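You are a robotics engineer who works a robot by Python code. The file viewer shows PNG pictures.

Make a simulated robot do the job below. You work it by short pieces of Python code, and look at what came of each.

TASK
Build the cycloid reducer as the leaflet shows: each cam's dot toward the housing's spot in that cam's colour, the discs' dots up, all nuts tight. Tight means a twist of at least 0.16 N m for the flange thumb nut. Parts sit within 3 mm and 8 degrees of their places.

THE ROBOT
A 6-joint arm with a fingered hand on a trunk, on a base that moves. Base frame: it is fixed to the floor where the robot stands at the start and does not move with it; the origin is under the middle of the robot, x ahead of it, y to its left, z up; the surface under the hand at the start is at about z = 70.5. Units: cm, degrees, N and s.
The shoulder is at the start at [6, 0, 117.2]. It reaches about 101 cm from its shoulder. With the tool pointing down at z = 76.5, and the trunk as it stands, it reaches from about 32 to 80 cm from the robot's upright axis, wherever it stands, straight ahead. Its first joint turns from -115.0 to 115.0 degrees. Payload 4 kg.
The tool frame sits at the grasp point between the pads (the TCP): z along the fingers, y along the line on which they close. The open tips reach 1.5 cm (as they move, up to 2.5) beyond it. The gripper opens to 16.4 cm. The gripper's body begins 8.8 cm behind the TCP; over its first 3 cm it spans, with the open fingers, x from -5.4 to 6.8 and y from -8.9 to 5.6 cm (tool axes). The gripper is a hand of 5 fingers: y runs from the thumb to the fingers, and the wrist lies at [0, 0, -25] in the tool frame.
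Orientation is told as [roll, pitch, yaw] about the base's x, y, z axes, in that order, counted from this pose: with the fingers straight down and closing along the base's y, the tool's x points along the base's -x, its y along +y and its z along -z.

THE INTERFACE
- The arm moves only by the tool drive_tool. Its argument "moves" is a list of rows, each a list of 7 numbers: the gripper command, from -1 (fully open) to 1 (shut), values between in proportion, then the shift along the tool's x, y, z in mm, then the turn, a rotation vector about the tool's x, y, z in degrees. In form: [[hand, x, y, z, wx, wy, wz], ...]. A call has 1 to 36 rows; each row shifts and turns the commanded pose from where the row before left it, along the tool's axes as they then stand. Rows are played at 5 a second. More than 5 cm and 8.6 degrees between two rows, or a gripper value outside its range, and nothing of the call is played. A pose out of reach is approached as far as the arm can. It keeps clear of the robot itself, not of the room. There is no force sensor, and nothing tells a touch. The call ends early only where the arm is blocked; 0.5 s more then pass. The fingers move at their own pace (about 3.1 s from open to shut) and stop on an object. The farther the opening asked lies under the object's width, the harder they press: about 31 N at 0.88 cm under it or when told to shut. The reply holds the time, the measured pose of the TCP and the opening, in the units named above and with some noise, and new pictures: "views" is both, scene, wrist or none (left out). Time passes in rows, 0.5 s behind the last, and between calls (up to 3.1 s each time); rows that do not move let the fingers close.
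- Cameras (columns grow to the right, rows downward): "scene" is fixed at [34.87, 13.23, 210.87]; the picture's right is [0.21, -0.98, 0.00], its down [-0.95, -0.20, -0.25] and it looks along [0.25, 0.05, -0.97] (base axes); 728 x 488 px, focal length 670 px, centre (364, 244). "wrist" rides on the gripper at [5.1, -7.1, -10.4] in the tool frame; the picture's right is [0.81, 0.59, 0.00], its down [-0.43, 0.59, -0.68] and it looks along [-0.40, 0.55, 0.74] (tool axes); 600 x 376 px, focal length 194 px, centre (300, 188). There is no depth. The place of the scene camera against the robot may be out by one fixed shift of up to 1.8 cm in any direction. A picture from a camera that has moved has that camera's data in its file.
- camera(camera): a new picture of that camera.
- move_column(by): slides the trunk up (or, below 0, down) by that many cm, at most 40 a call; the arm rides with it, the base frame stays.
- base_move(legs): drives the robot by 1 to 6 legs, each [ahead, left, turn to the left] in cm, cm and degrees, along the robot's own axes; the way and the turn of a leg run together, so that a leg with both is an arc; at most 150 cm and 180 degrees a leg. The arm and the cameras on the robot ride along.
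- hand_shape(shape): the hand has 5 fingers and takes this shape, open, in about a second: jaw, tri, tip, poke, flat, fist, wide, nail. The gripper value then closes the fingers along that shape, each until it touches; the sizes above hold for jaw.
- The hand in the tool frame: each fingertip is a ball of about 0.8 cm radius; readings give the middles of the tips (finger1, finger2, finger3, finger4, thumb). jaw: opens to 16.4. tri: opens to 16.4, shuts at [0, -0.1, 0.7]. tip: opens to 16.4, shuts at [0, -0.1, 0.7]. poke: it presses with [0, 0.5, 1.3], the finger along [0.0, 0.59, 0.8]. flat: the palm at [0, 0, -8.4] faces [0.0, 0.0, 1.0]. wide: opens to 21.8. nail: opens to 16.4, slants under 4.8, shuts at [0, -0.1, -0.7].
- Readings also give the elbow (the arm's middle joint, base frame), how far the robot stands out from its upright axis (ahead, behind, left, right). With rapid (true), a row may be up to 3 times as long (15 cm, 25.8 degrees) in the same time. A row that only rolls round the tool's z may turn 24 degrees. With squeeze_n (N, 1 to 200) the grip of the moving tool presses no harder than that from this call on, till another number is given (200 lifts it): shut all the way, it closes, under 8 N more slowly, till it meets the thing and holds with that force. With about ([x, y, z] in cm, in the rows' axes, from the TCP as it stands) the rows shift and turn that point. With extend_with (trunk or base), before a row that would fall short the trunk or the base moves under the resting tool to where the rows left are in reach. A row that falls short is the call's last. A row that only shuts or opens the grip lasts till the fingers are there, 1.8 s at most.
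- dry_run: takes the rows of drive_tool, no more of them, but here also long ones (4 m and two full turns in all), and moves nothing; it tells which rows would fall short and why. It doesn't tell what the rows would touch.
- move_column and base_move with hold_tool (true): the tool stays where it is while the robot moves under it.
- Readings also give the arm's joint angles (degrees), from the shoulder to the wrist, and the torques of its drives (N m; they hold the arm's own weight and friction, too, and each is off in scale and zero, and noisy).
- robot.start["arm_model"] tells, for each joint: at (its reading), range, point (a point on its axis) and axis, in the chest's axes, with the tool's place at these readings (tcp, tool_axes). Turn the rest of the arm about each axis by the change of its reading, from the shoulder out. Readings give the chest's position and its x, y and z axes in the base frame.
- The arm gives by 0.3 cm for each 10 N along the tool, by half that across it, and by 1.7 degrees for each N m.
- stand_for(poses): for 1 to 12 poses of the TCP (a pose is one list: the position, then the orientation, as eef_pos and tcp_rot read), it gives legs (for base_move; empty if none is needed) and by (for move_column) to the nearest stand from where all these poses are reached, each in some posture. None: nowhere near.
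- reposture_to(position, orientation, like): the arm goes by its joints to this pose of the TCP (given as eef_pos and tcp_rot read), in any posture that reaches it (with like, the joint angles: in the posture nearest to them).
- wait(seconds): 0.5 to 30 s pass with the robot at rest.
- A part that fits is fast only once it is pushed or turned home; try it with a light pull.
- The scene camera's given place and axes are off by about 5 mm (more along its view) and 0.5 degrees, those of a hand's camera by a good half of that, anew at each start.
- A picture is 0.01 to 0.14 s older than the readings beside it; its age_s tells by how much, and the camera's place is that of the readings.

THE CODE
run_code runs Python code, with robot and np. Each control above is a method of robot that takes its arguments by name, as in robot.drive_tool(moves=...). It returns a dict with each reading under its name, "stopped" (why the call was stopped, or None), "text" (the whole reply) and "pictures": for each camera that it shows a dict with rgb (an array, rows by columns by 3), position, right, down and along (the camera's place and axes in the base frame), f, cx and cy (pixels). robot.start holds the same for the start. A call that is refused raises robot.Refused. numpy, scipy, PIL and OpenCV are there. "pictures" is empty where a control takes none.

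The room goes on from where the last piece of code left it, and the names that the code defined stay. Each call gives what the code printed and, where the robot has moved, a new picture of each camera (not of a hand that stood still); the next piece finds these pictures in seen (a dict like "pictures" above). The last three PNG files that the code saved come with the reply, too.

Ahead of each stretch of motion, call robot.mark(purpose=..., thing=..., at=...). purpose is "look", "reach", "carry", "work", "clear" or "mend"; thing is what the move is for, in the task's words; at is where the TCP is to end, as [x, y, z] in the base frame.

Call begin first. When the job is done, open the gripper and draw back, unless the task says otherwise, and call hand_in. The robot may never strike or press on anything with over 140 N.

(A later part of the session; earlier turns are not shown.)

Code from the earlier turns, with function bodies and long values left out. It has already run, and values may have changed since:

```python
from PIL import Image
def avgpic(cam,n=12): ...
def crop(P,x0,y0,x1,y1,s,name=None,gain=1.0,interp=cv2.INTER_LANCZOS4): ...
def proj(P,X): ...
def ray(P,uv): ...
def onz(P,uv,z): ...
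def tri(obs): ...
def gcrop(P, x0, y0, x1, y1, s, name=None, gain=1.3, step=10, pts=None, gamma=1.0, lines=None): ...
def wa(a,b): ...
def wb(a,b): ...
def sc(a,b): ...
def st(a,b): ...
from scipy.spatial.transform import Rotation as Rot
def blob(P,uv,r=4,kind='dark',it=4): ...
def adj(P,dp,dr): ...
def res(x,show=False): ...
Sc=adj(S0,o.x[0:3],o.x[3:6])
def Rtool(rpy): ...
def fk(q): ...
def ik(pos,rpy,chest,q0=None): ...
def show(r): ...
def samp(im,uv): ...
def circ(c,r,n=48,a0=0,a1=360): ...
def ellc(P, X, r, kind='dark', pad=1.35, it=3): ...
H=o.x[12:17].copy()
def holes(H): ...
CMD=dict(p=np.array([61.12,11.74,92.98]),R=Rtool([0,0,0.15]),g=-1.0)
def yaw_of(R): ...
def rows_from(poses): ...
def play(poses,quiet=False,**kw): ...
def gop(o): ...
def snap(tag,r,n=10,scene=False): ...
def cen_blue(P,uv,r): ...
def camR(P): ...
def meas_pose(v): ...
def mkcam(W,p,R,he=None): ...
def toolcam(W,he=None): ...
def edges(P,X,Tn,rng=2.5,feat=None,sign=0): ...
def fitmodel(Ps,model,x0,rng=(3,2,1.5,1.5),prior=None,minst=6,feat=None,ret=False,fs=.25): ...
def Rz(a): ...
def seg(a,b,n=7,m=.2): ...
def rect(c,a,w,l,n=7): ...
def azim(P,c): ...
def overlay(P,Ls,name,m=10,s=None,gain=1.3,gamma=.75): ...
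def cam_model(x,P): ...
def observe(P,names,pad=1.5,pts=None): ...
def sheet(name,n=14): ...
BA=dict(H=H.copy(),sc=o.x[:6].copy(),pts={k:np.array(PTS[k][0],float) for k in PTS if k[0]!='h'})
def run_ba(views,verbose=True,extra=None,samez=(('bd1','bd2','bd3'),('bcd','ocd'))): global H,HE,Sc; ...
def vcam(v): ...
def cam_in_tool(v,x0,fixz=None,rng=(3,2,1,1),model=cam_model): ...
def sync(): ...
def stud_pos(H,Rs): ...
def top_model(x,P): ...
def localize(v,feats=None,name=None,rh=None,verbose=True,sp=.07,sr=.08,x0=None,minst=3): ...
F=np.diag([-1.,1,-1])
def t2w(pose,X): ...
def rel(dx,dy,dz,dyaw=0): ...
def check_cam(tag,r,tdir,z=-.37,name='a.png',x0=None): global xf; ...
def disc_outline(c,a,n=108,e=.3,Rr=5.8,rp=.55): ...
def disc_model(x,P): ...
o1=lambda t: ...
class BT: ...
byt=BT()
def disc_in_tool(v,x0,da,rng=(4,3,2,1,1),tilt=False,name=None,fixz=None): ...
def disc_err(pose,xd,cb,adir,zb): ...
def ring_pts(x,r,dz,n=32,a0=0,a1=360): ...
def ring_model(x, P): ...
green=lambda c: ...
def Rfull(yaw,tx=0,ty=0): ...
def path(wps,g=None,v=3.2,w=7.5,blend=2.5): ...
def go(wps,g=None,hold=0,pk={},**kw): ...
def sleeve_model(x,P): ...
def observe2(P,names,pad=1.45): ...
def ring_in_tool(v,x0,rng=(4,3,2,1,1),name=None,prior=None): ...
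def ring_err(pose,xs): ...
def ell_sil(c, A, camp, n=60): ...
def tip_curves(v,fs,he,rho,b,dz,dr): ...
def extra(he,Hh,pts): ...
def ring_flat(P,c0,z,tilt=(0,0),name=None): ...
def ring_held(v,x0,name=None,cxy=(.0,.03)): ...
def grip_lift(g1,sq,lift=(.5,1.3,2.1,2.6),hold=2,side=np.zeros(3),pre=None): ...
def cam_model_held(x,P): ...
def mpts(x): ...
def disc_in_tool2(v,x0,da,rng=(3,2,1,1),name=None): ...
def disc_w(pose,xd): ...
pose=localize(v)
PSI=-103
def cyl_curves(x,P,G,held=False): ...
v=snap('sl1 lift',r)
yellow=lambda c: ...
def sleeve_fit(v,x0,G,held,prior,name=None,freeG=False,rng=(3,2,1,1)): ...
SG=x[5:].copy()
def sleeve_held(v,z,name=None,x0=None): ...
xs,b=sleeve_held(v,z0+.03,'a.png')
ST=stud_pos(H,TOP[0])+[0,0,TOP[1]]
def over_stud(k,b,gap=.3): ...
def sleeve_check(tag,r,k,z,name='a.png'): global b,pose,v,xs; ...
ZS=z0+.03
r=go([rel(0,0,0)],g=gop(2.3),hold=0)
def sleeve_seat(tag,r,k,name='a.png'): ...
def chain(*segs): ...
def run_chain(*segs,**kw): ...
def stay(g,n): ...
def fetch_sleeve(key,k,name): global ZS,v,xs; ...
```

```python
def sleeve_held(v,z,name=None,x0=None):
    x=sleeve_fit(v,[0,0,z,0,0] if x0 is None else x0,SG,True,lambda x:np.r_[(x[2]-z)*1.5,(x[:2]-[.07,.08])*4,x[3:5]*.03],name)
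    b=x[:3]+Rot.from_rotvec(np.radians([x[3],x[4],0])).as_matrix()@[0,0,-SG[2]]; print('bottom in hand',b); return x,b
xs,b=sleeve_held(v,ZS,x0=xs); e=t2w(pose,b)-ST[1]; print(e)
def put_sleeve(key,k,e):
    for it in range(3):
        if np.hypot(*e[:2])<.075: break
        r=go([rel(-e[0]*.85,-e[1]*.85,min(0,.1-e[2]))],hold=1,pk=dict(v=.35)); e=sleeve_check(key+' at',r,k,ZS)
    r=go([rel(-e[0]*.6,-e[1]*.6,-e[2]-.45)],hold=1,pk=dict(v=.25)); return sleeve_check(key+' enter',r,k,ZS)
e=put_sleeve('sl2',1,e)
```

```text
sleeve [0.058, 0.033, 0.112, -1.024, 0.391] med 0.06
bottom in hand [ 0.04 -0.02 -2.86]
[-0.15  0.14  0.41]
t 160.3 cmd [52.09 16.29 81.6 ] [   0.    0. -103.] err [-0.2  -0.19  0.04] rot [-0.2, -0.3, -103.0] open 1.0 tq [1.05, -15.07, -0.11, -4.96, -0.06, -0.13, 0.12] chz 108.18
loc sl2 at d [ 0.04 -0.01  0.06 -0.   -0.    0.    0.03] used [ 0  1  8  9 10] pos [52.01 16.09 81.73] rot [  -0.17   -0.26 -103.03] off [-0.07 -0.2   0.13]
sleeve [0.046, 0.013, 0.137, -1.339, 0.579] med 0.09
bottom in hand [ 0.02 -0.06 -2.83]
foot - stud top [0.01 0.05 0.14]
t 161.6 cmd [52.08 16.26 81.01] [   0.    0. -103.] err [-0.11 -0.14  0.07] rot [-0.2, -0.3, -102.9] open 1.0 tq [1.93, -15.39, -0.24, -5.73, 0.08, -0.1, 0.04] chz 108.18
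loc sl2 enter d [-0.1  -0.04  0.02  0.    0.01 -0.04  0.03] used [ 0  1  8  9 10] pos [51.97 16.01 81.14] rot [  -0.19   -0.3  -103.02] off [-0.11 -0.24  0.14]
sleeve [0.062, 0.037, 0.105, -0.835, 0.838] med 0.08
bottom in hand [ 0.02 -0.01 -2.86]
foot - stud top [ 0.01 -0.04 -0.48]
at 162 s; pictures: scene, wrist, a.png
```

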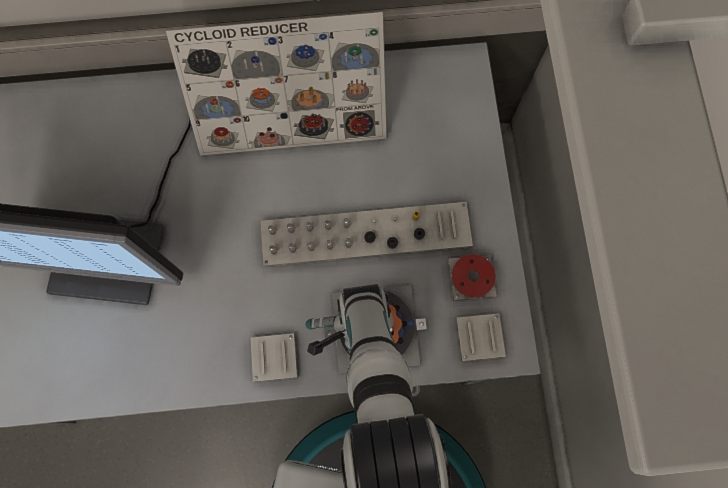

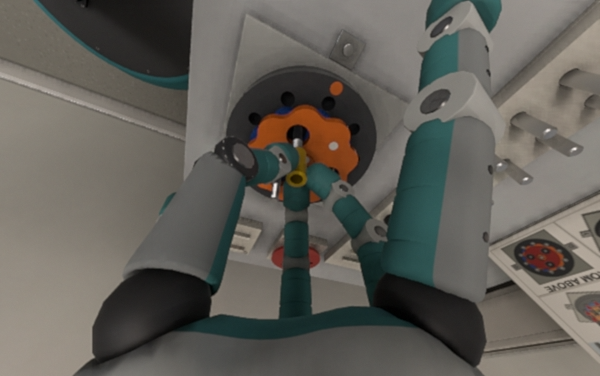

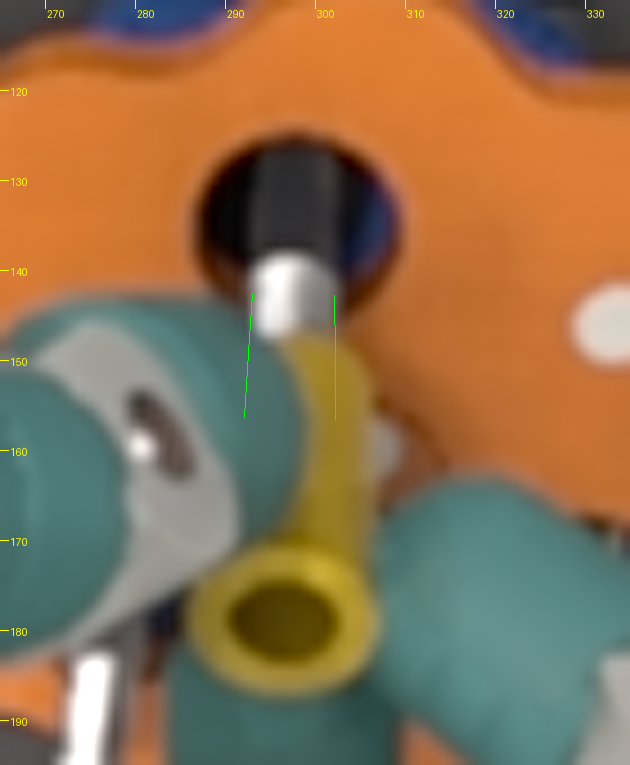

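```python
def finish_sleeve(key,k,name,zh=77.45):
    top=t2w(pose,xs[:3]); d=ST[k]-top
    r=go([rel(d[0]*.7,d[1]*.7,-1),rel(d[0]*.7,d[1]*.7,zh-pose[0][2])],hold=0,pk=dict(v=.8,blend=.3))
    robot.mark(purpose='clear',thing=name,at=[ST[k][0],ST[k][1],81])
    r=go([rel(0,0,0)],g=gop(2.3),hold=0); sleeve_seat(key+' released',r,k)
finish_sleeve('sl2',1,'sleeve 2')
```

```text
t 163.3 cmd [52.04 16.31 77.31] [   0.    0. -103.] err [-0.04 -0.22  0.12] rot [-0.1, -0.3, -102.9] open 0.95 tq [1.58, -17.06, 0.53, -4.5, -0.04, -0.17, 0.11] chz 108.18
t 164.8 cmd [52.04 16.31 77.31] [   0.    0. -103.] err [-0.06 -0.22  0.16] rot [-0.1, -0.3, -102.9] open 2.36 tq [1.66, -16.79, -0.34, -4.15, -0.09, -0.04, 0.13] chz 108.19
loc sl2 released d [-0.06 -0.   -0.01  0.   -0.01 -0.    0.04] used [ 0  1  9 10] pos [51.95 16.12 77.44] rot [  -0.08   -0.29 -102.97] off [-0.09 -0.19  0.13]
at 165 s; pictures: scene, wrist, a.png
```

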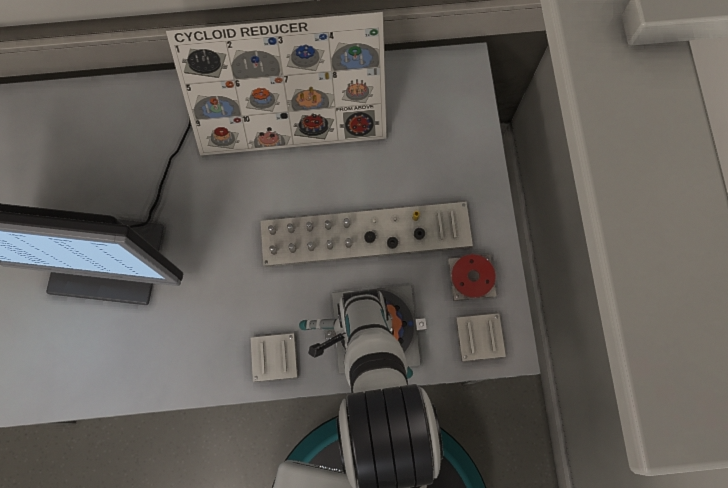

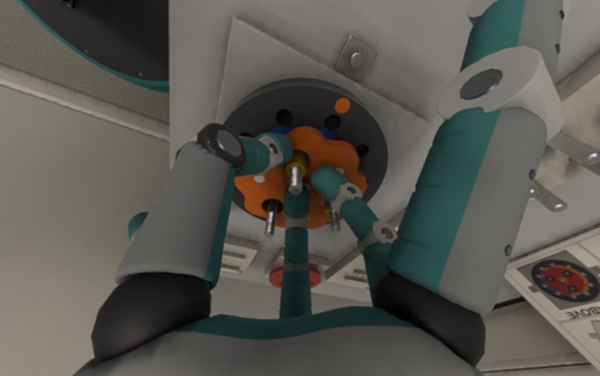

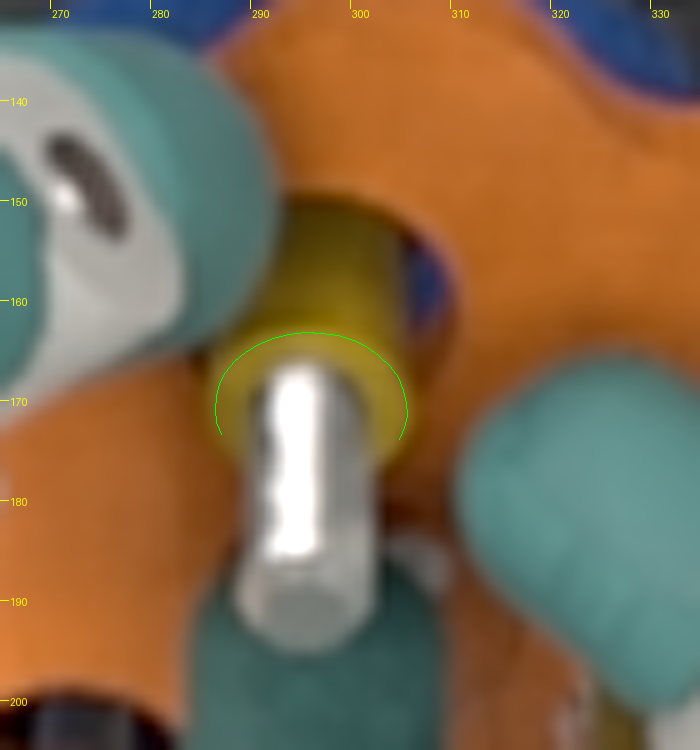

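```python
OFF=np.array([-.1,-.22,.1])
e=fetch_sleeve('sl3',2,'sleeve 3')
if e is not None and np.hypot(*e[:2])<.4: e=put_sleeve('sl3',2,e)
```

```text
t 168.2 cmd [79.45 10.46 77.2 ] [   0.    0. -103.] err [-0.18 -0.18 -0.09] rot [-0.2, -0.3, -102.9] open 2.85 tq [0.65, -27.63, 0.31, -7.54, 0.02, -0.13, 0.11] chz 108.22
sleeve [0.015, -0.04, -1.898, 0.006, -0.007] med 0.19
expected [ 0.06 -0.05 -1.89]
t 171.8 cmd [79.38 10.46 78.58] [   0.    0. -103.] err [-0.08 -0.29 -0.08] rot [-0.2, -0.3, -103.0] open 1.14 tq [0.66, -27.43, -0.05, -7.96, 0.08, -0.04, 0.14] chz 108.22
[[9.01, -2.9, 0.51], [0.8, 1.1, 0.6], [-0.7, 1.04, 0.57], [-9.24, -3.05, 0.43], [0.08, -1.2, 0.57]]
sleeve [-0.138, -0.039, 0.004, 0.367, -1.18] med 0.09
bottom in hand [-0.08 -0.02 -2.97]
t 174.9 cmd [53.63 11.05 81.82] [   0.    0. -103.] err [-0.24 -0.13  0.08] rot [-0.1, -0.3, -102.9] open 1.13 tq [1.81, -14.76, -0.11, -5.41, 0.14, 0.02, 0.05] chz 108.15
loc sl3 over d [ 0.03 -0.01 -0.02  0.01 -0.01 -0.1   0.03] used [ 0  7  8  9 10] pos [53.49 10.82 81.85] rot [  -0.13   -0.29 -103.05] off [-0.14 -0.23  0.03]
sleeve [-0.1, 0.0, -0.044, 0.037, -1.07] med 0.2
bottom in hand [-0.04  0.   -3.01]
foot - stud top [-0.04 -0.06  0.08]
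t 176.2 cmd [53.65 11.08 81.3 ] [   0.    0. -103.] err [-0.19 -0.12  0.1 ] rot [-0.2, -0.3, -103.0] open 1.14 tq [0.98, -16.02, 0.01, -5.39, 0.0, -0.07, 0.04] chz 108.15
loc sl3 enter d [-0.04 -0.02  0.05  0.01  0.01 -0.04  0.03] used [ 0  8  9 10] pos [53.54 10.9  81.41] rot [  -0.23   -0.28 -103.07] off [-0.11 -0.18  0.12]
sleeve [-0.13, -0.027, -0.01, 0.91, -1.696] med 0.1
bottom in hand [-0.04  0.02 -2.98]
foot - stud top [ 0.03  0.02 -0.32]
at 176 s; pictures: scene, wrist, b.png, a.png
```

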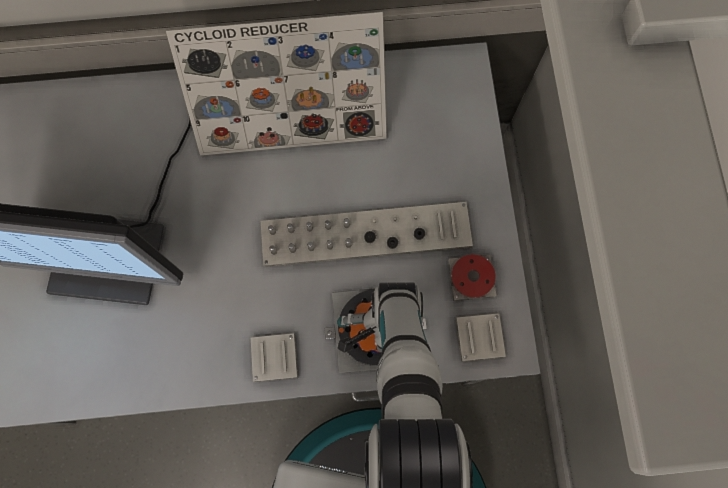

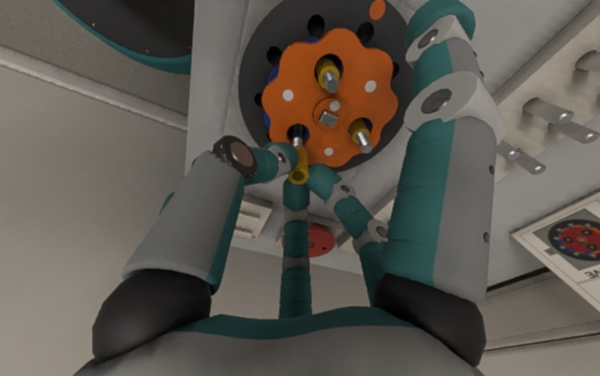

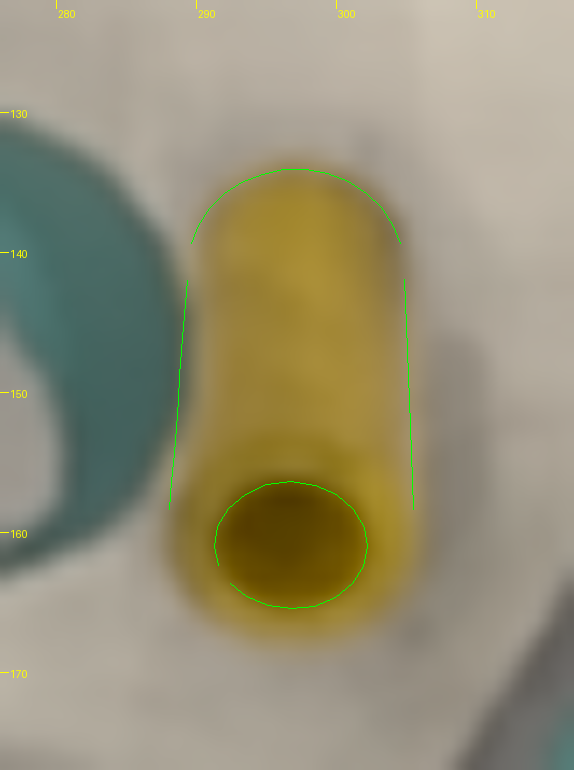

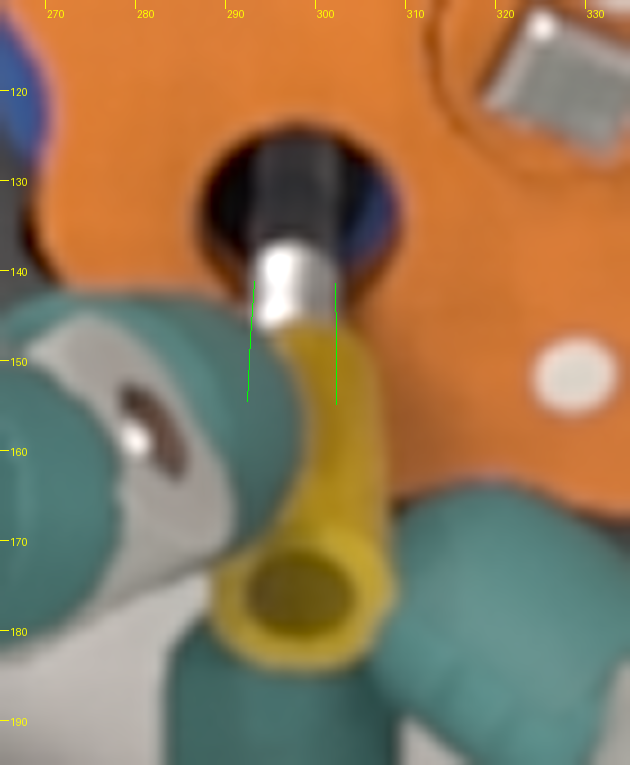

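```python
finish_sleeve('sl3',2,'sleeve 3')
P=vcam(byt['sl1 low']); gcrop(P,225,5,375,115,8,'b.png',1.4,gamma=.8)
P=vcam(byt['sl3 over']); gcrop(P,490,40,600,190,7,'c.png',1.4,gamma=.8);
```

```text
t 177.9 cmd [53.63 10.99 77.33] [   0.    0. -103.] err [-0.25 -0.19  0.11] rot [-0.1, -0.3, -103.0] open 1.14 tq [1.59, -16.53, 0.18, -4.84, 0.01, -0.13, 0.12] chz 108.15
t 179.4 cmd [53.63 10.99 77.33] [   0.    0. -103.] err [-0.25 -0.18  0.11] rot [-0.2, -0.3, -102.9] open 2.39 tq [1.41, -17.11, 0.12, -4.92, 0.0, -0.07, 0.08] chz 108.15
loc sl3 released d [ 0.01 -0.06 -0.04  0.   -0.01 -0.1   0.03] used [ 0  8  9 10] pos [53.5  10.76 77.42] rot [  -0.16   -0.25 -103.06] off [-0.13 -0.23  0.09]
at 179 s; pictures: scene, wrist, a.png, b.png, c.png
```

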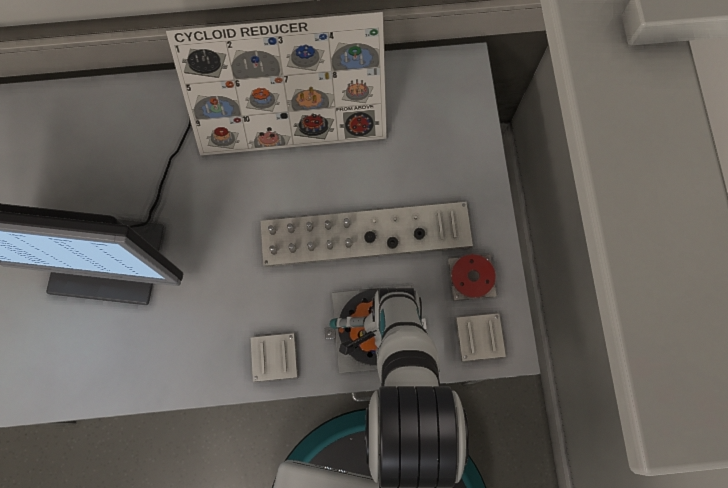

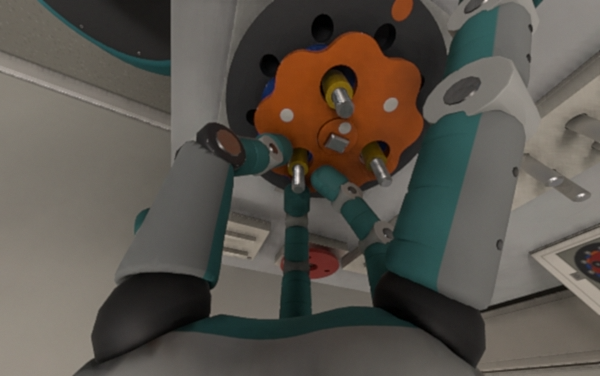

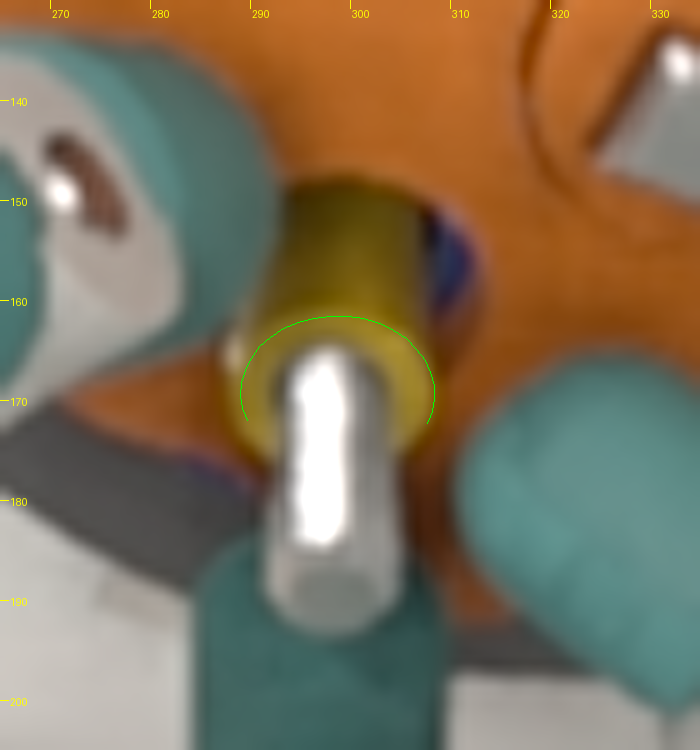

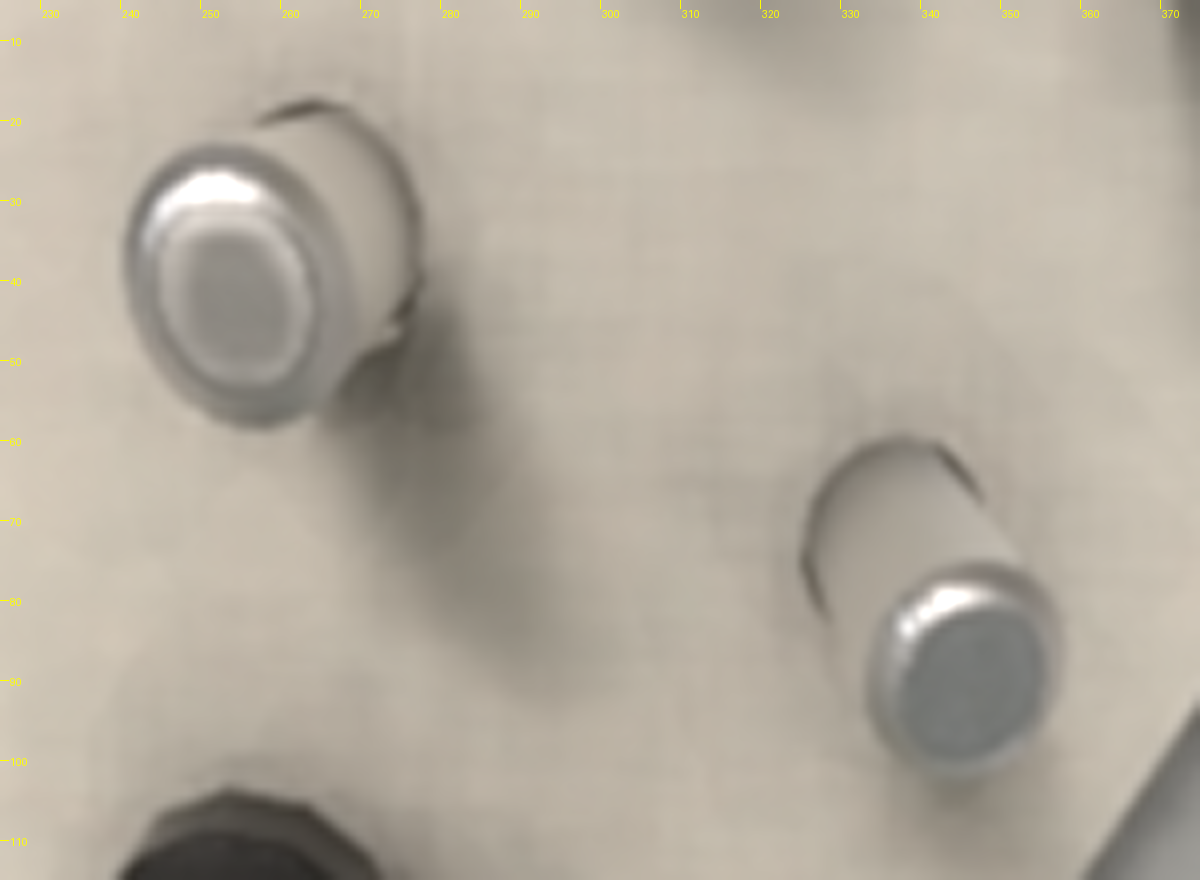

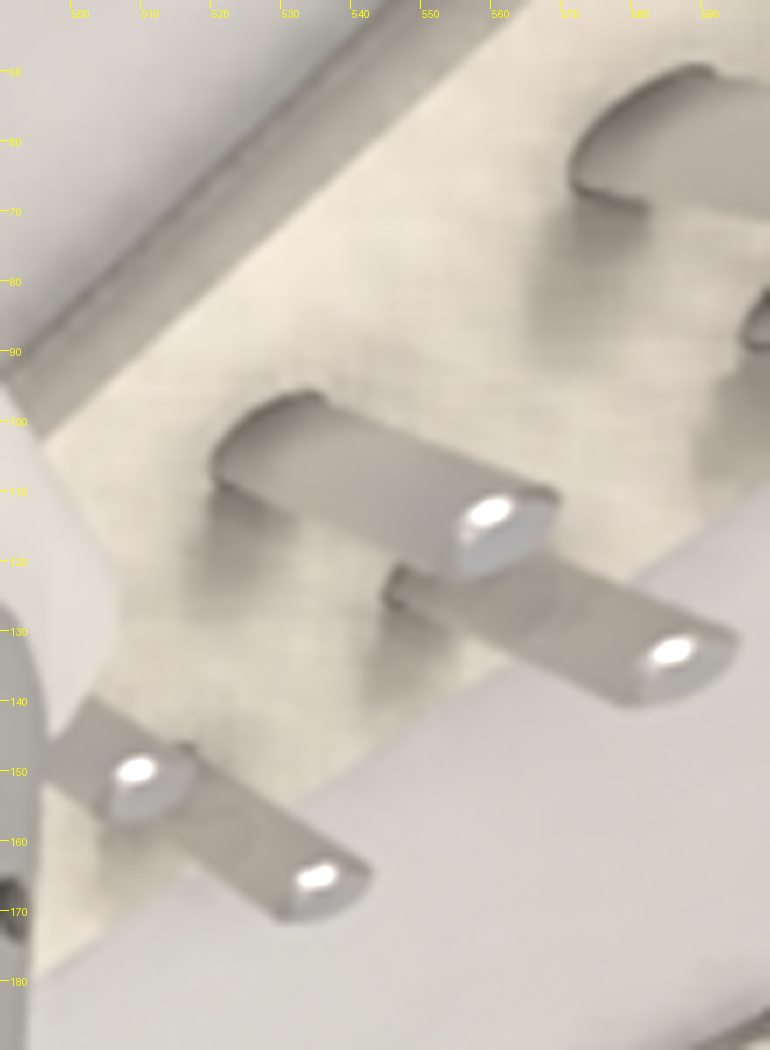

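```python
ZT=BA['pts']['sl1'][2]-2.98
Ps=[vcam(byt[t]) for t in('sl1 low','sl1 hover','sl1 lift')]
def pin_model(x,P):
    c=x[:3]; rt,ro,ch=x[3:6]; az=azim(P,c)
    return [circ(c-[0,0,ch],ro,28),circ([c[0],c[1],ZT],ro+x[6],14,az-70,az+70)]
pf=[]
for uv,uvb in (((346.3,90),(337.5,74.5)),((254.5,41.5),(264.5,34.5))):
    cb_=onz(Ps[0],uvb,ZT); d=ray(Ps[0],uv); t=((cb_-Ps[0]['position'])[:2]@d[:2])/(d[:2]@d[:2]); c=Ps[0]['position']+t*d; print(cb_,c)
    x=fitmodel(Ps[:1],pin_model,[*c,.45,.6,.12,.02],rng=(3,2,1.5,1),minst=3,prior=lambda x:[(x[5]-.12)*100,(x[3]-.45)*10,(x[6]-.02)*30])
    x=fitmodel(Ps,pin_model,x,rng=(3,2,1.5,1),minst=3,prior=lambda x:[(x[5]-.12)*100,(x[3]-.45)*10,(x[6]-.02)*30]); pf.append(x)
I=Image.new('RGB',(1500,800))
for i in range(2): I.paste(overlay(Ps[i],pin_model(pf[0],Ps[i])+pin_model(pf[1],Ps[i]),None,s=5),(750*i,0))
I.save('a.png')
pu=[st(*q) for q in((483,163),(390,172),(297,181),(204,189),(109,199),(492,263),(399,272),(306,281),(212,289),(116,299))]
PIN0=onz(Sc,np.array(pu),(ZT+pf[0][2])/2); print(PIN0)
```

```text
[74.88 24.46 72.25] [74.88 24.46 75.31]
fit [74.781, 24.468, 75.569, 0.45, 0.596, 0.12, 0.089] n 38 med 0.06 inl 0.95
fit [74.637, 24.494, 75.968, 0.45, 0.573, 0.12, 0.024] n 90 med 0.2 inl 0.79
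[70.52 23.12 72.25] [70.52 23.11 75.3 ]
fit [70.593, 23.242, 76.009, 0.45, 0.57, 0.12, 0.02] n 40 med 0.07 inl 0.92
fit [70.592, 23.246, 76.036, 0.45, 0.567, 0.12, 0.021] n 93 med 0.2 inl 0.68
[[74.72 24.45 74.11]
 [73.53 28.25 74.11]
 [72.33 32.05 74.11]
 [71.18 35.85 74.11]
 [69.94 39.7  74.11]
 [70.47 23.16 74.11]
 [69.29 26.93 74.11]
 [68.11 30.7  74.11]
 [66.97 34.51 74.11]
 [65.72 38.38 74.11]]
at 179 s; pictures: a.png
```

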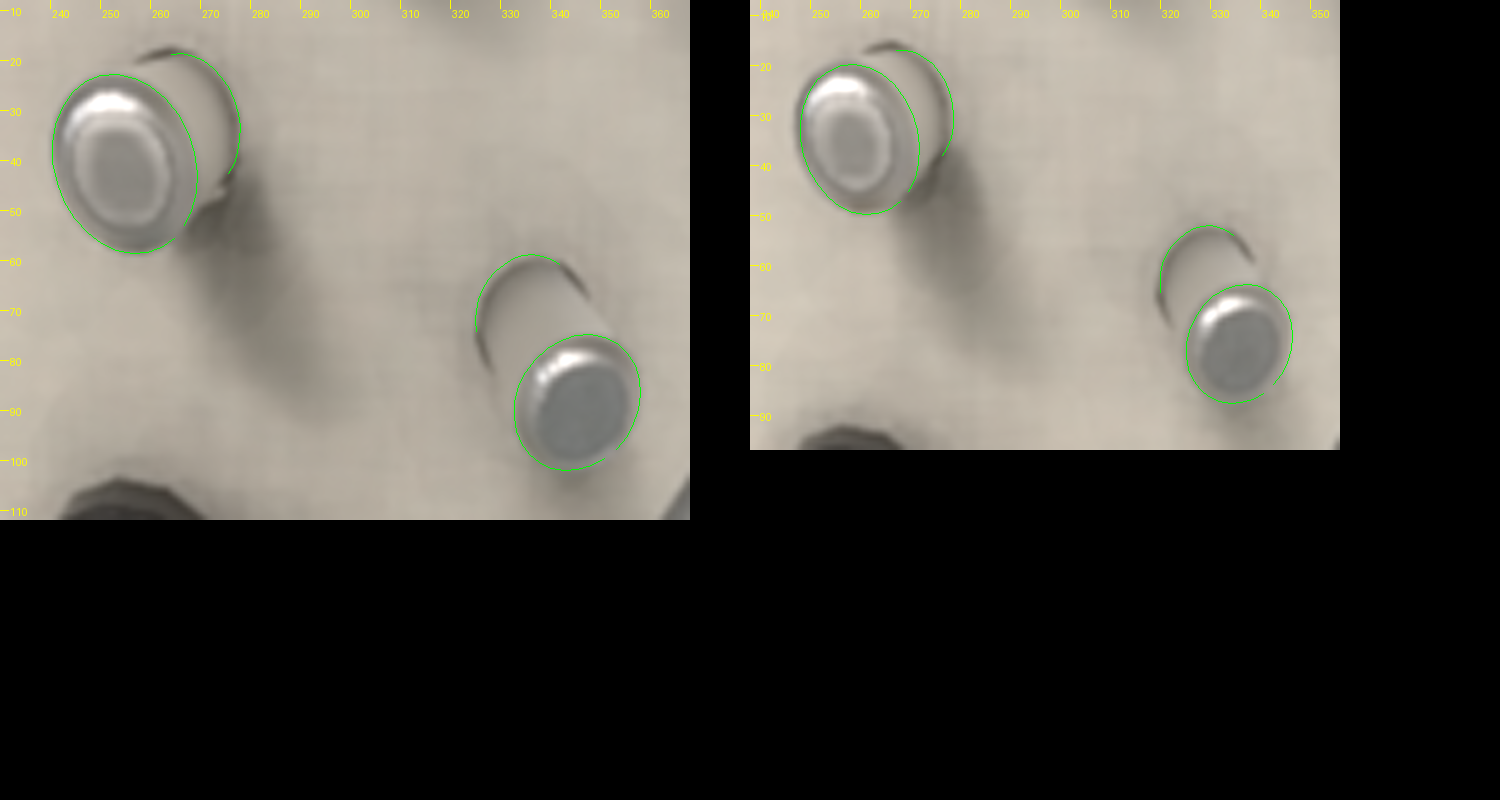

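```python
def zfrom(P,uv,xy):
    d=ray(P,uv); t=((np.array(xy)-P['position'][:2])@d[:2])/(d[:2]@d[:2]); X=P['position']+t*d; return X[2],np.round(X[:2]-xy,2)
P=vcam(byt['sl3 over'])
cb1=onz(P,(528.3,103.3),ZT); print(cb1,zfrom(P,(490+505/7,40+532/7),cb1[:2]), zfrom(P,(490+687/7,40+667/7),onz(P,(553,120),ZT)[:2]))
P=vcam(byt['to bcam 1']); 
for ub,ut in (((375/2.5,142/2.5),(338/2.5,153/2.5)),((293/2.5,165/2.5),(243/2.5,182/2.5)),((363/2.5,257/2.5),(327/2.5,279/2.5))):
    c=onz(P,ub,ZT); print(c,zfrom(P,ut,c[:2]))
T=toolcam(v['W'])
def onplane(uv,ang,lat):
    u=Rz(ang)@[1,0,0]; n=Rz(ang)@[0,1,0]; n=n*np.sign(n@T['position']); d=ray(T,uv); t=(lat-n@T['position'])/(n@d); X=T['position']+t*d; return np.round([X@u,X[2]],2)
print('thumb 1.1',onplane((282,158.5),270,.85),onplane((236,153),270,1.1)); print('thumb 2.3',onplane((273.5,149.5),270,.85),onplane((226,146),270,1.1))
print('f2 2.3',onplane((351,190),126,.85),onplane((386,232),126,1.0))
print('spare low',onplane((432,35),198,.85),onplane((438,100),198,1.05)); print('spare spread',onplane((475,-5),198,.85),onplane((479,85),198,1.05))
```

```text
[69.4  26.95 72.25] (np.float64(75.51575214127311), array([-0.03,  0.07])) (np.float64(75.59788936587731), array([-0.  ,  0.01]))
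[71.05 23.32 72.25] (np.float64(74.79851737565627), array([ 0.01, -0.02]))
[75.02 24.47 72.25] (np.float64(75.19568397559728), array([-0.01,  0.04]))
[73.76 28.32 72.25] (np.float64(75.07025066221459), array([-0.  ,  0.01]))
thumb 1.1 [2.5  1.48] [5.01 4.39]
thumb 2.3 [3.19 1.49] [5.42 4.48]
f2 2.3 [3.42 0.95] [4.82 3.98]
spare low [8.99 1.83] [7.55 5.08]
spare spread [10.16  2.08] [8.15 5.62]
at 179 s; pictures: none, as the robot has not moved
```

```python
def finger_pts(r,spare):
    out=[]
    def chainp(ang,pts,rad):
        pts=np.array(pts,float)
        for a,b_ in zip(pts[:-1],pts[1:]):
            for t in np.linspace(0,1,6): q=a+(b_-a)*t; out.append([q[0]*np.cos(np.radians(ang)),q[0]*np.sin(np.radians(ang)),q[1],rad])
    for ang in (54,126,270): chainp(ang,[(r,-.65),(r+1.35,1.4),(r+3.6,4.3)],1.0)
    for ang in (198,342):
        for s in spare: chainp(ang,[(9.3+2.6*s,-.5+1.6*s),(9+1.2*s,1.8+1.1*s),(7.5+.6*s,5.1+.5*s)],1.0)
    return np.array(out)
def clearance(tcp,psi,posts,rs=(1.15,1.7),spare=(0,.5,1)):
    Pn=np.concatenate([finger_pts(r,spare) for r in rs]); X=Pn[:,:3]@Rz(psi).T+tcp; m=9
    for (x,y,zt,rad) in posts:
        dh=np.maximum(np.hypot(X[:,0]-x,X[:,1]-y)-rad,0); dz=np.maximum(X[:,2]-zt,0); m=min(m,(np.hypot(dh,dz)-Pn[:,3]).min())
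    return m
HO=holes(H); studs=[(s[0],s[1],s[2],.4) for s in ST]
def visible(i,psi,tz=78.6):
    cam=np.r_[HO[i][:2],tz]+Rz(psi)@[-5.0,-6.7,10.15]; q=HO[i]+(cam-HO[i])*np.linspace(.02,.5,40)[:,None]
    low=q[q[:,2]<75.95]; m=(np.hypot(low[:,0]-H[0],low[:,1]-H[1])-5.45).min()
    return m
for i in range(10):
    row=[]
    for psi in range(-228,97,6):
        posts=studs+[(HO[j][0],HO[j][1],77.0,.6) for j in range(10) if j!=i]
        c=clearance(np.r_[HO[i][:2],77.3],psi,posts); vis=visible(i,psi)
        row.append('#' if c>.25 and vis>.25 else ('o' if c>.25 else ('+' if c>0 and vis>.25 else '.')))
    print(i,'%4d'%((H[4]-36*i)%360),''.join(row))
print('       '+''.join('%-5d'%p for p in range(-228,97,30)))
```

```text
0  107 ........+...........++....................ooo..........
1   71 ..++..+#+.....++...............ooooooo.................
2   35 .++......................oo......................#+....
3  359 ..++......................o.......................++...
4  323 ..............ooooooo................++.....+#+..++....
5  287 .......oooo....................#+...........+..........
6  251 .................................++..........+.........
7  215 ooo.......................+...........++...............
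8  179 .............#+..........++......................oooooo
9  143 ..................+....................................
       -228 -198 -168 -138 -108 -78  -48  -18  12   42   72
at 179 s; pictures: none, as the robot has not moved
```

```python
PS=np.arange(-228,97,3)
def tables(ztop,zh):
    CS=np.zeros((10,len(PS))); CP=np.full((10,10,len(PS)),9.); VI=np.zeros((10,len(PS)))
    for i in range(10):
        for k,psi in enumerate(PS):
            tcp=np.r_[HO[i][:2],zh]; CS[i,k]=clearance(tcp,psi,studs,rs=(1.15,1.6),spare=(0,.4)); VI[i,k]=visible(i,psi)
            for j in range(10):
                if j!=i: CP[i,j,k]=clearance(tcp,psi,[(HO[j][0],HO[j][1],ztop,.6)],rs=(1.15,1.6),spare=(0,.4))
    return CS,CP,VI
CS,CP,VI=tables(77.0,77.3)
for i in range(10): print(i,''.join('#' if c>.25 and w>.25 else ('o' if c>.25 else ('+' if c>0 and w>.25 else '.')) for c,w in zip(CS[i],VI[i])))
def plan(done,psi0,CS,CP,VI):
    import functools
    rest=[i for i in range(10) if i not in done]; D=np.abs(PS[:,None]-PS[None,:]); Tc=np.maximum(D-60,0)*.02+D*.002
    best={frozenset():(np.maximum(np.abs(PS-psi0)-60,0)*.02+np.abs(PS-psi0)*.002,[[] for _ in PS],True)}
    for n in range(len(rest)):
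        new={}
        for Sx,(cost,hist,first) in best.items():
            if first: base,arg=cost,np.arange(len(PS))
            else: M=cost[:,None]+Tc; arg=M.argmin(0); base=M.min(0)
            for i in rest:
                if i in Sx: continue
                c=np.min([CS[i]]+[CP[i,j] for j in list(Sx)+list(done)],0)
                tot=base+np.maximum(.45-c,0)**2*30+np.maximum(.3-VI[i],0).clip(0,.6)*3
                key=Sx|{i}; h=[hist[a]+[(i,int(PS[k]),round(float(c[k]),2),round(float(VI[i,k]),1))] for k,a in enumerate(arg)]
                if key in new:
                    oc,oh,_=new[key]; m=tot<oc; new[key]=(np.where(m,tot,oc),[h[k] if m[k] else oh[k] for k in range(len(PS))],False)
                else: new[key]=(tot,h,False)
        best=new
    cost,hist,_=list(best.values())[0]; return hist[cost.argmin()],cost.min()
print(plan([],-103,CS,CP,VI))
```

```text
0 .........++#####++...............++################+......######++.................oooooooooooooooo.......ooo
1 #####++++++++################++++++++######+......######ooooooooooooooooooooo........oooooo.......ooooooooooo
2 ..++#++...................++########......##ooooooooo.......................oooooooo......ooooooo####++......
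3 .++###########+.....+########++....................ooooooooooo.......oooooooo....................++##++......
4 ######+......#######.......ooooooooooooooooooooooooooo.......ooooooo.....++#################+++++++##########
5 .....###oooooooooooooo..................oooooo.......oooooooo#########+................+######+..............
6 ....................ooooo......ooooooooo...o......................++++....................++#####+....+######
7 ooooooooooooooooo.......ooooo.............+##########++...........+######################......+#####++......
8 ....ooooo.......ooooooooo############++...........++#########++...........++#####......+####ooooooooooooooooo
9 o......ooooo.+.....................+++.....................++++++########+....+#oooo.........................
([(1, -102, 0.69, 0.4), (0, -96, 0.53, 0.5), (7, -96, 0.46, 0.4), (8, -69, 0.55, 0.5), (5, -42, 0.48, 0.3), (9, 12, 0.53, 0.2), (4, 21, 1.45, 0.4), (6, 60, 0.48, 0.5), (3, 72, 0.31, 0.4), (2, 66, 0.31, 0.3)], np.float64(1.8207593970618738))
at 179 s; pictures: none, as the robot has not moved
```

```python
ZP=75.55
g=np.array([[i%5,i//5,1] for i in range(10)],float); A=np.linalg.lstsq(g,PIN0[:,:2],rcond=None)[0]; PIN=np.c_[g@A,np.full(10,ZP)]
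PIN[:,:2]+=np.mean([[74.85,24.46]-PIN[0,:2],[70.53,23.13]-PIN[5,:2]],0)
LEFT=list(range(10)); DONE=[]
NUTS=[(72.9,18.9),(72.45,14.0),(75.67,8.76)]
def pick_choice(psi):
    out=[]
    for j in LEFT:
        posts=[(PIN[k,0],PIN[k,1],ZP,.6) for k in LEFT if k!=j]+[(x,y,73.7,1.3) for x,y in NUTS]
        out.append((round(clearance(np.r_[PIN[j,:2],ZP+.1],psi,posts,rs=(1.15,1.9),spare=(.3,.6,1)),2),j))
    return sorted(out,reverse=True)
print(pick_choice(-102))
def pin_hover(j,psi,name):
    global v
    robot.mark(purpose='reach',thing=name,at=[PIN[j,0],PIN[j,1],ZP+.1]); c=PIN[j]-[-.14,-.24,0]
    r=go([rel(0,0,80.9-CMD['p'][2]),(c[0],c[1],80.9,psi),(c[0],c[1],ZP+1.85,psi)],g=lambda p,s: gop(2.3),hold=1,pk=dict(v=3,blend=1.0))
    v=snap('pin%d hover'%j,r); return r
j=pick_choice(-102)[0][1]; r=pin_hover(j,-102,'pin 1')
T=toolcam(v['W']); p,R=meas_pose(v); x0=(R@F).T@(PIN[j]-p); print(x0)
gcrop(T,270,120,325,185,13,'a.png',1.4,gamma=.85,lines=[proj(T,circ(x0-[0,0,.12],.58)),proj(T,circ(x0-[0,0,ZP-ZT],.6))]); gcrop(T,270,120,325,185,13,'b.png',1.4,gamma=.85);
```

```text
[(np.float64(0.98), 0), (np.float64(0.47), 4), (np.float64(0.47), 3), (np.float64(0.47), 2), (np.float64(0.47), 1), (np.float64(0.35), 9), (np.float64(0.35), 8), (np.float64(0.35), 7), (np.float64(0.35), 6), (np.float64(0.35), 5)]
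t 182.6 cmd [74.94 24.7  77.4 ] [   0.    0. -102.] err [-0.26 -0.24 -0.07] rot [-0.1, -0.2, -102.1] open 2.44 tq [1.47, -27.32, 0.06, -7.88, -0.01, -0.07, 0.1] chz 108.09
[-0.05  0.01 -1.85]
at 183 s; pictures: scene, wrist, a.png, b.png
```

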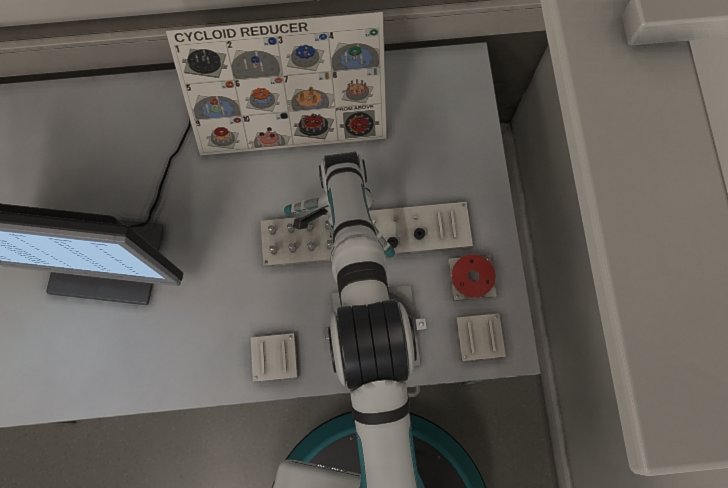

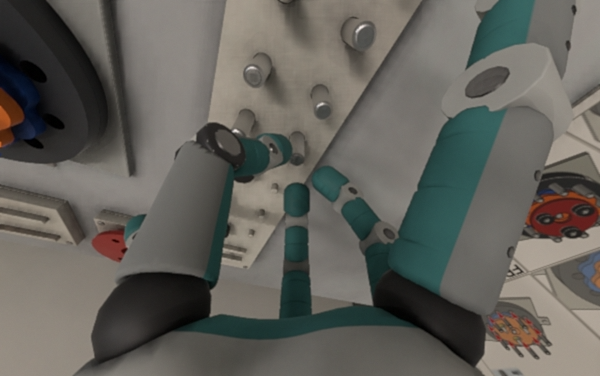

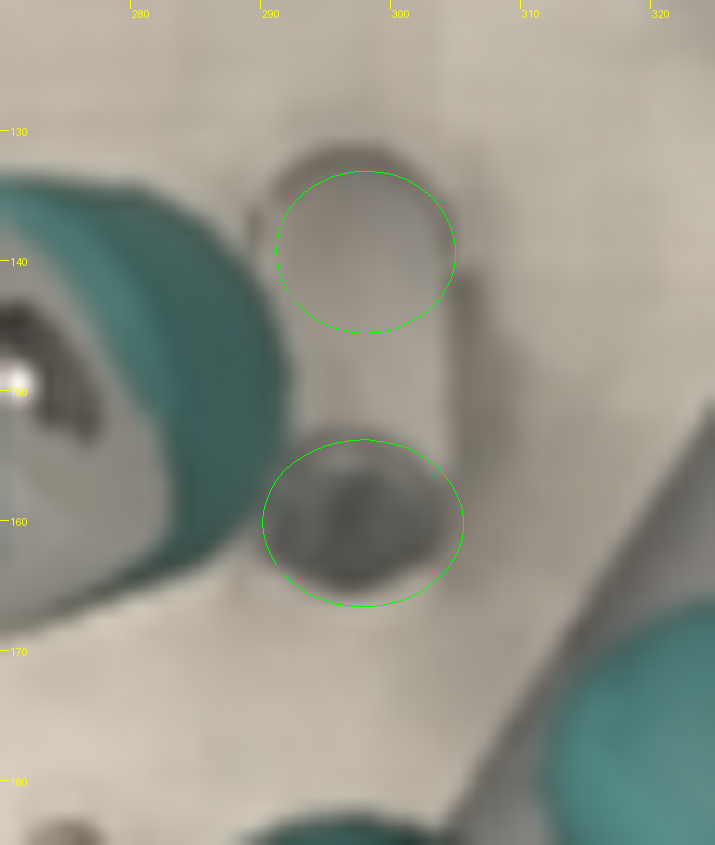

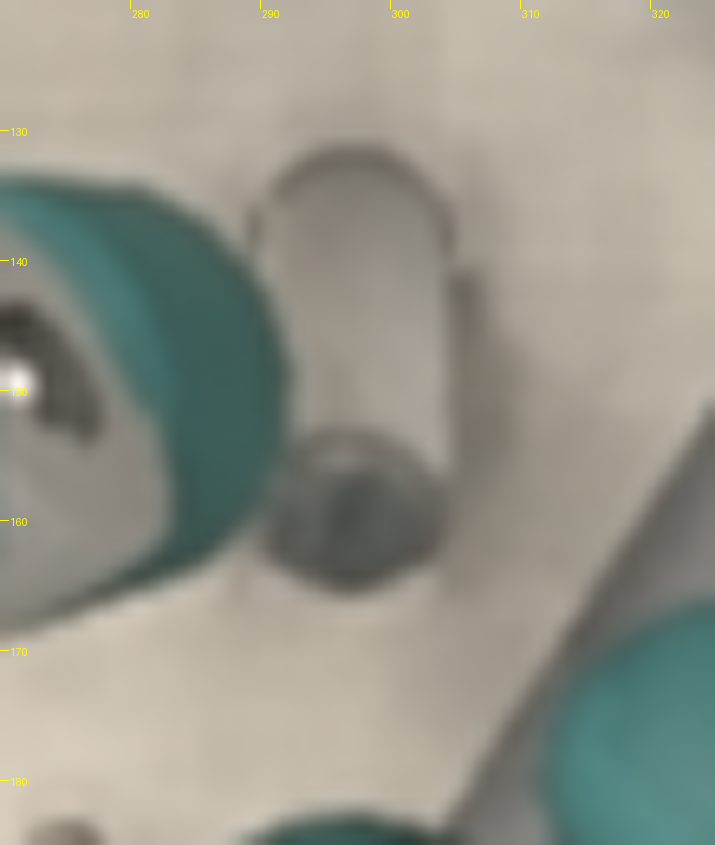

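```python
RP=.57; CH=.17
def pin_tray(v,j,name=None,freez=False):
    T=toolcam(v['W']); p,R=meas_pose(v); x0=(R@F).T@(PIN[j]-p); zt=ZT-p[2]
    def m(x,P):
        c=x[:3]; az=234.5
        return [circ(c-[0,0,CH],RP,12,az-95,az+45),circ(c-[0,0,CH-.06],RP-.03,14,az+120,az+265),circ([c[0],c[1],zt],RP+.06,14,az-75,az+50)]
    x=fitmodel(T,m,x0,rng=(3.5,2.5,1.5,1),minst=2.5,fs=.4,prior=lambda x:[(x[2]-x0[2])*(1 if freez else 30)])
    if name: overlay(T,m(x,T),name,m=10)
    print('expected',x0,'top z',x[2]+p[2]); return x
x=pin_tray(v,j,'b.png',True); x=pin_tray(v,j)
def pin_grab(x,psi,ztop=-.12,sq=8):
    d=Rz(psi)@(x[:3]-[0,.02,0])
    r=run_chain(lambda:path([rel(d[0],d[1],-.5),rel(d[0],d[1],x[2]-ztop)],v=.9,blend=.3),lambda:stay(CMD['g'],1),lambda:stay(1.0,1),lambda:path([rel(0,0,3.4)],v=1.2),squeeze_n=sq); print(r['fingertips']); return r
r=pin_grab(x,-102); LEFT.remove(j)
v=snap('pin lift',r); T=toolcam(v['W']); gcrop(T,270,120,325,195,12,'a.png',1.4,gamma=.85);
```

```text
fit [-0.085, -0.174, -1.697] n 40 med 0.11 inl 0.92
expected [-0.05  0.01 -1.85] top z 75.70767872896366
fit [-0.085, -0.173, -1.701] n 40 med 0.12 inl 0.9
expected [-0.05  0.01 -1.85] top z 75.70443641417721
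t 186.2 cmd [74.77 24.82 79.22] [   0.    0. -102.] err [-0.14 -0.32 -0.03] rot [-0.1, -0.2, -102.1] open 0.93 tq [1.93, -26.92, -0.36, -7.88, 0.09, -0.09, 0.01] chz 108.09
[[8.9, -2.85, 0.49], [0.73, 0.89, 0.7], [-0.65, 0.94, 0.58], [-9.4, -3.06, 0.29], [0.01, -1.23, 0.53]]
at 186 s; pictures: scene, wrist, b.png, a.png
```

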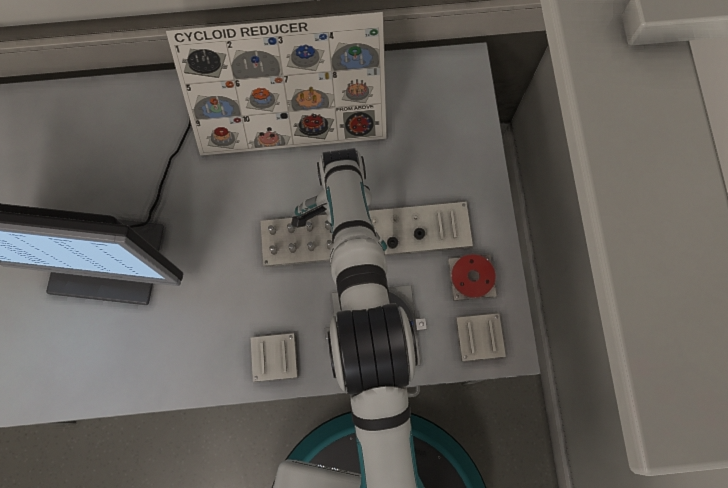

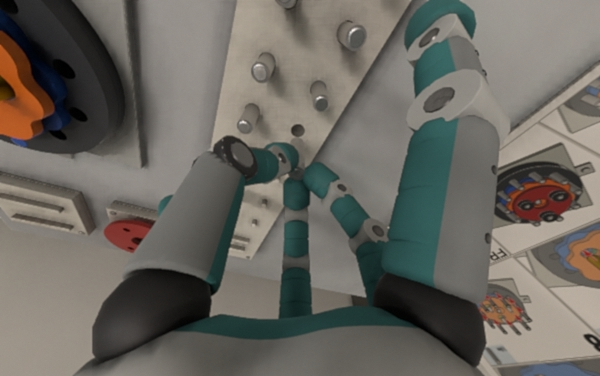

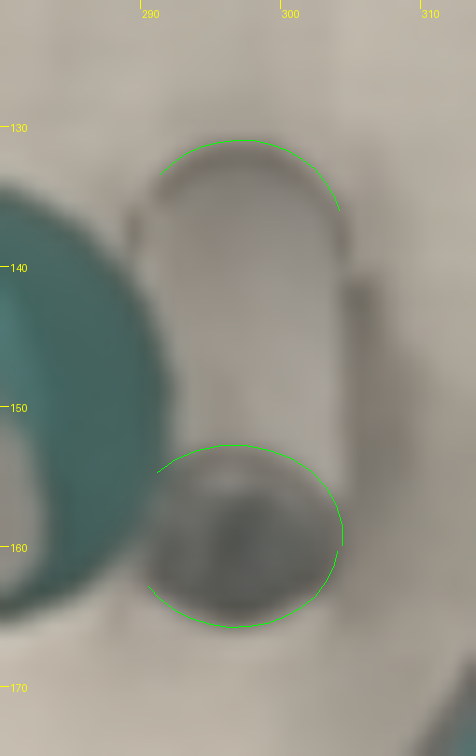

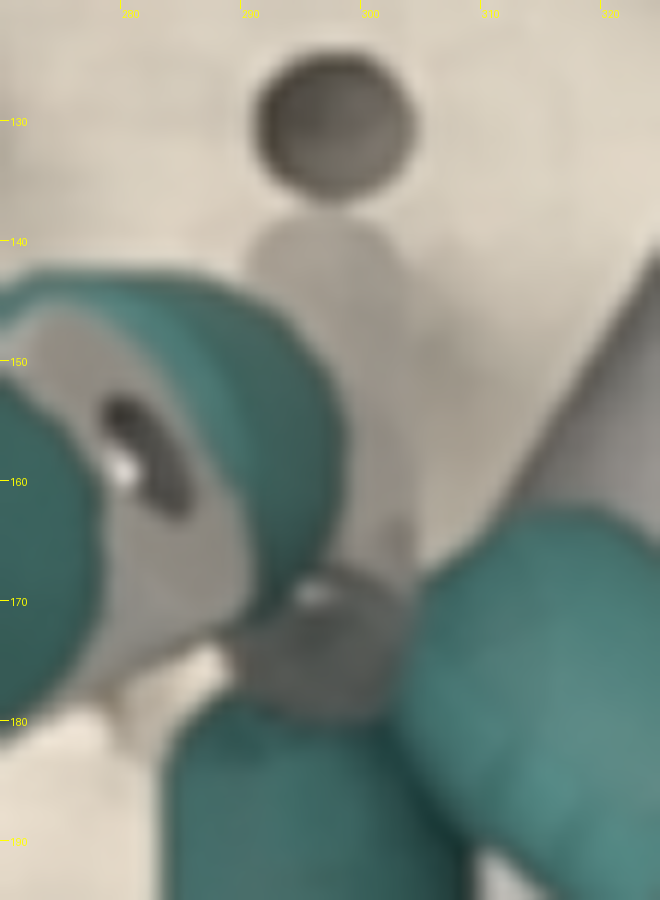

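```python
def pin_curves(x,L):
    R=Rot.from_rotvec(np.radians([x[3],x[4],0])).as_matrix(); az=234.5; o=np.zeros(3)
    side=Rz(az-87)@[RP,0,0]+np.linspace(-L+.4,-.9,12)[:,None]*[0,0,1]
    return [l@R.T+x[:3] for l in (circ(o-[0,0,CH],RP,10,az-65,az+15),circ(o-[0,0,L-CH],RP,18,az-80,az+45),side)]
def pin_held(v,x0,L=None,name=None,tiltw=.05,rng=(3,2,1.2,1.2),zw=3,z0=-.15,xy0=(0,0)):
    T=toolcam(v['W'])
    x=fitmodel(T,lambda x,P:pin_curves(x,x[5] if L is None else L),np.r_[x0[:5],4.4] if L is None else x0[:5],rng=rng,minst=2,fs=.35,prior=lambda x:np.r_[(x[:2]-xy0)*4,(x[2]-z0)*zw,x[3:5]*tiltw])
    LL=x[5] if L is None else L
    b=x[:3]+Rot.from_rotvec(np.radians([x[3],x[4],0])).as_matrix()@[0,0,-LL]; print('foot in hand',b)
    if name: overlay(T,pin_curves(x,LL),name,m=12)
    return x,b
xp,b=pin_held(v,[0,0,-.15,0,0],None,'a.png',tiltw=2)
```

```text
fit [-0.013, -0.059, -0.175, -0.056, -0.094, 4.417] n 35 med 0.19 inl 0.83
foot in hand [-0.01 -0.06 -4.59]
at 186 s; pictures: a.png
```

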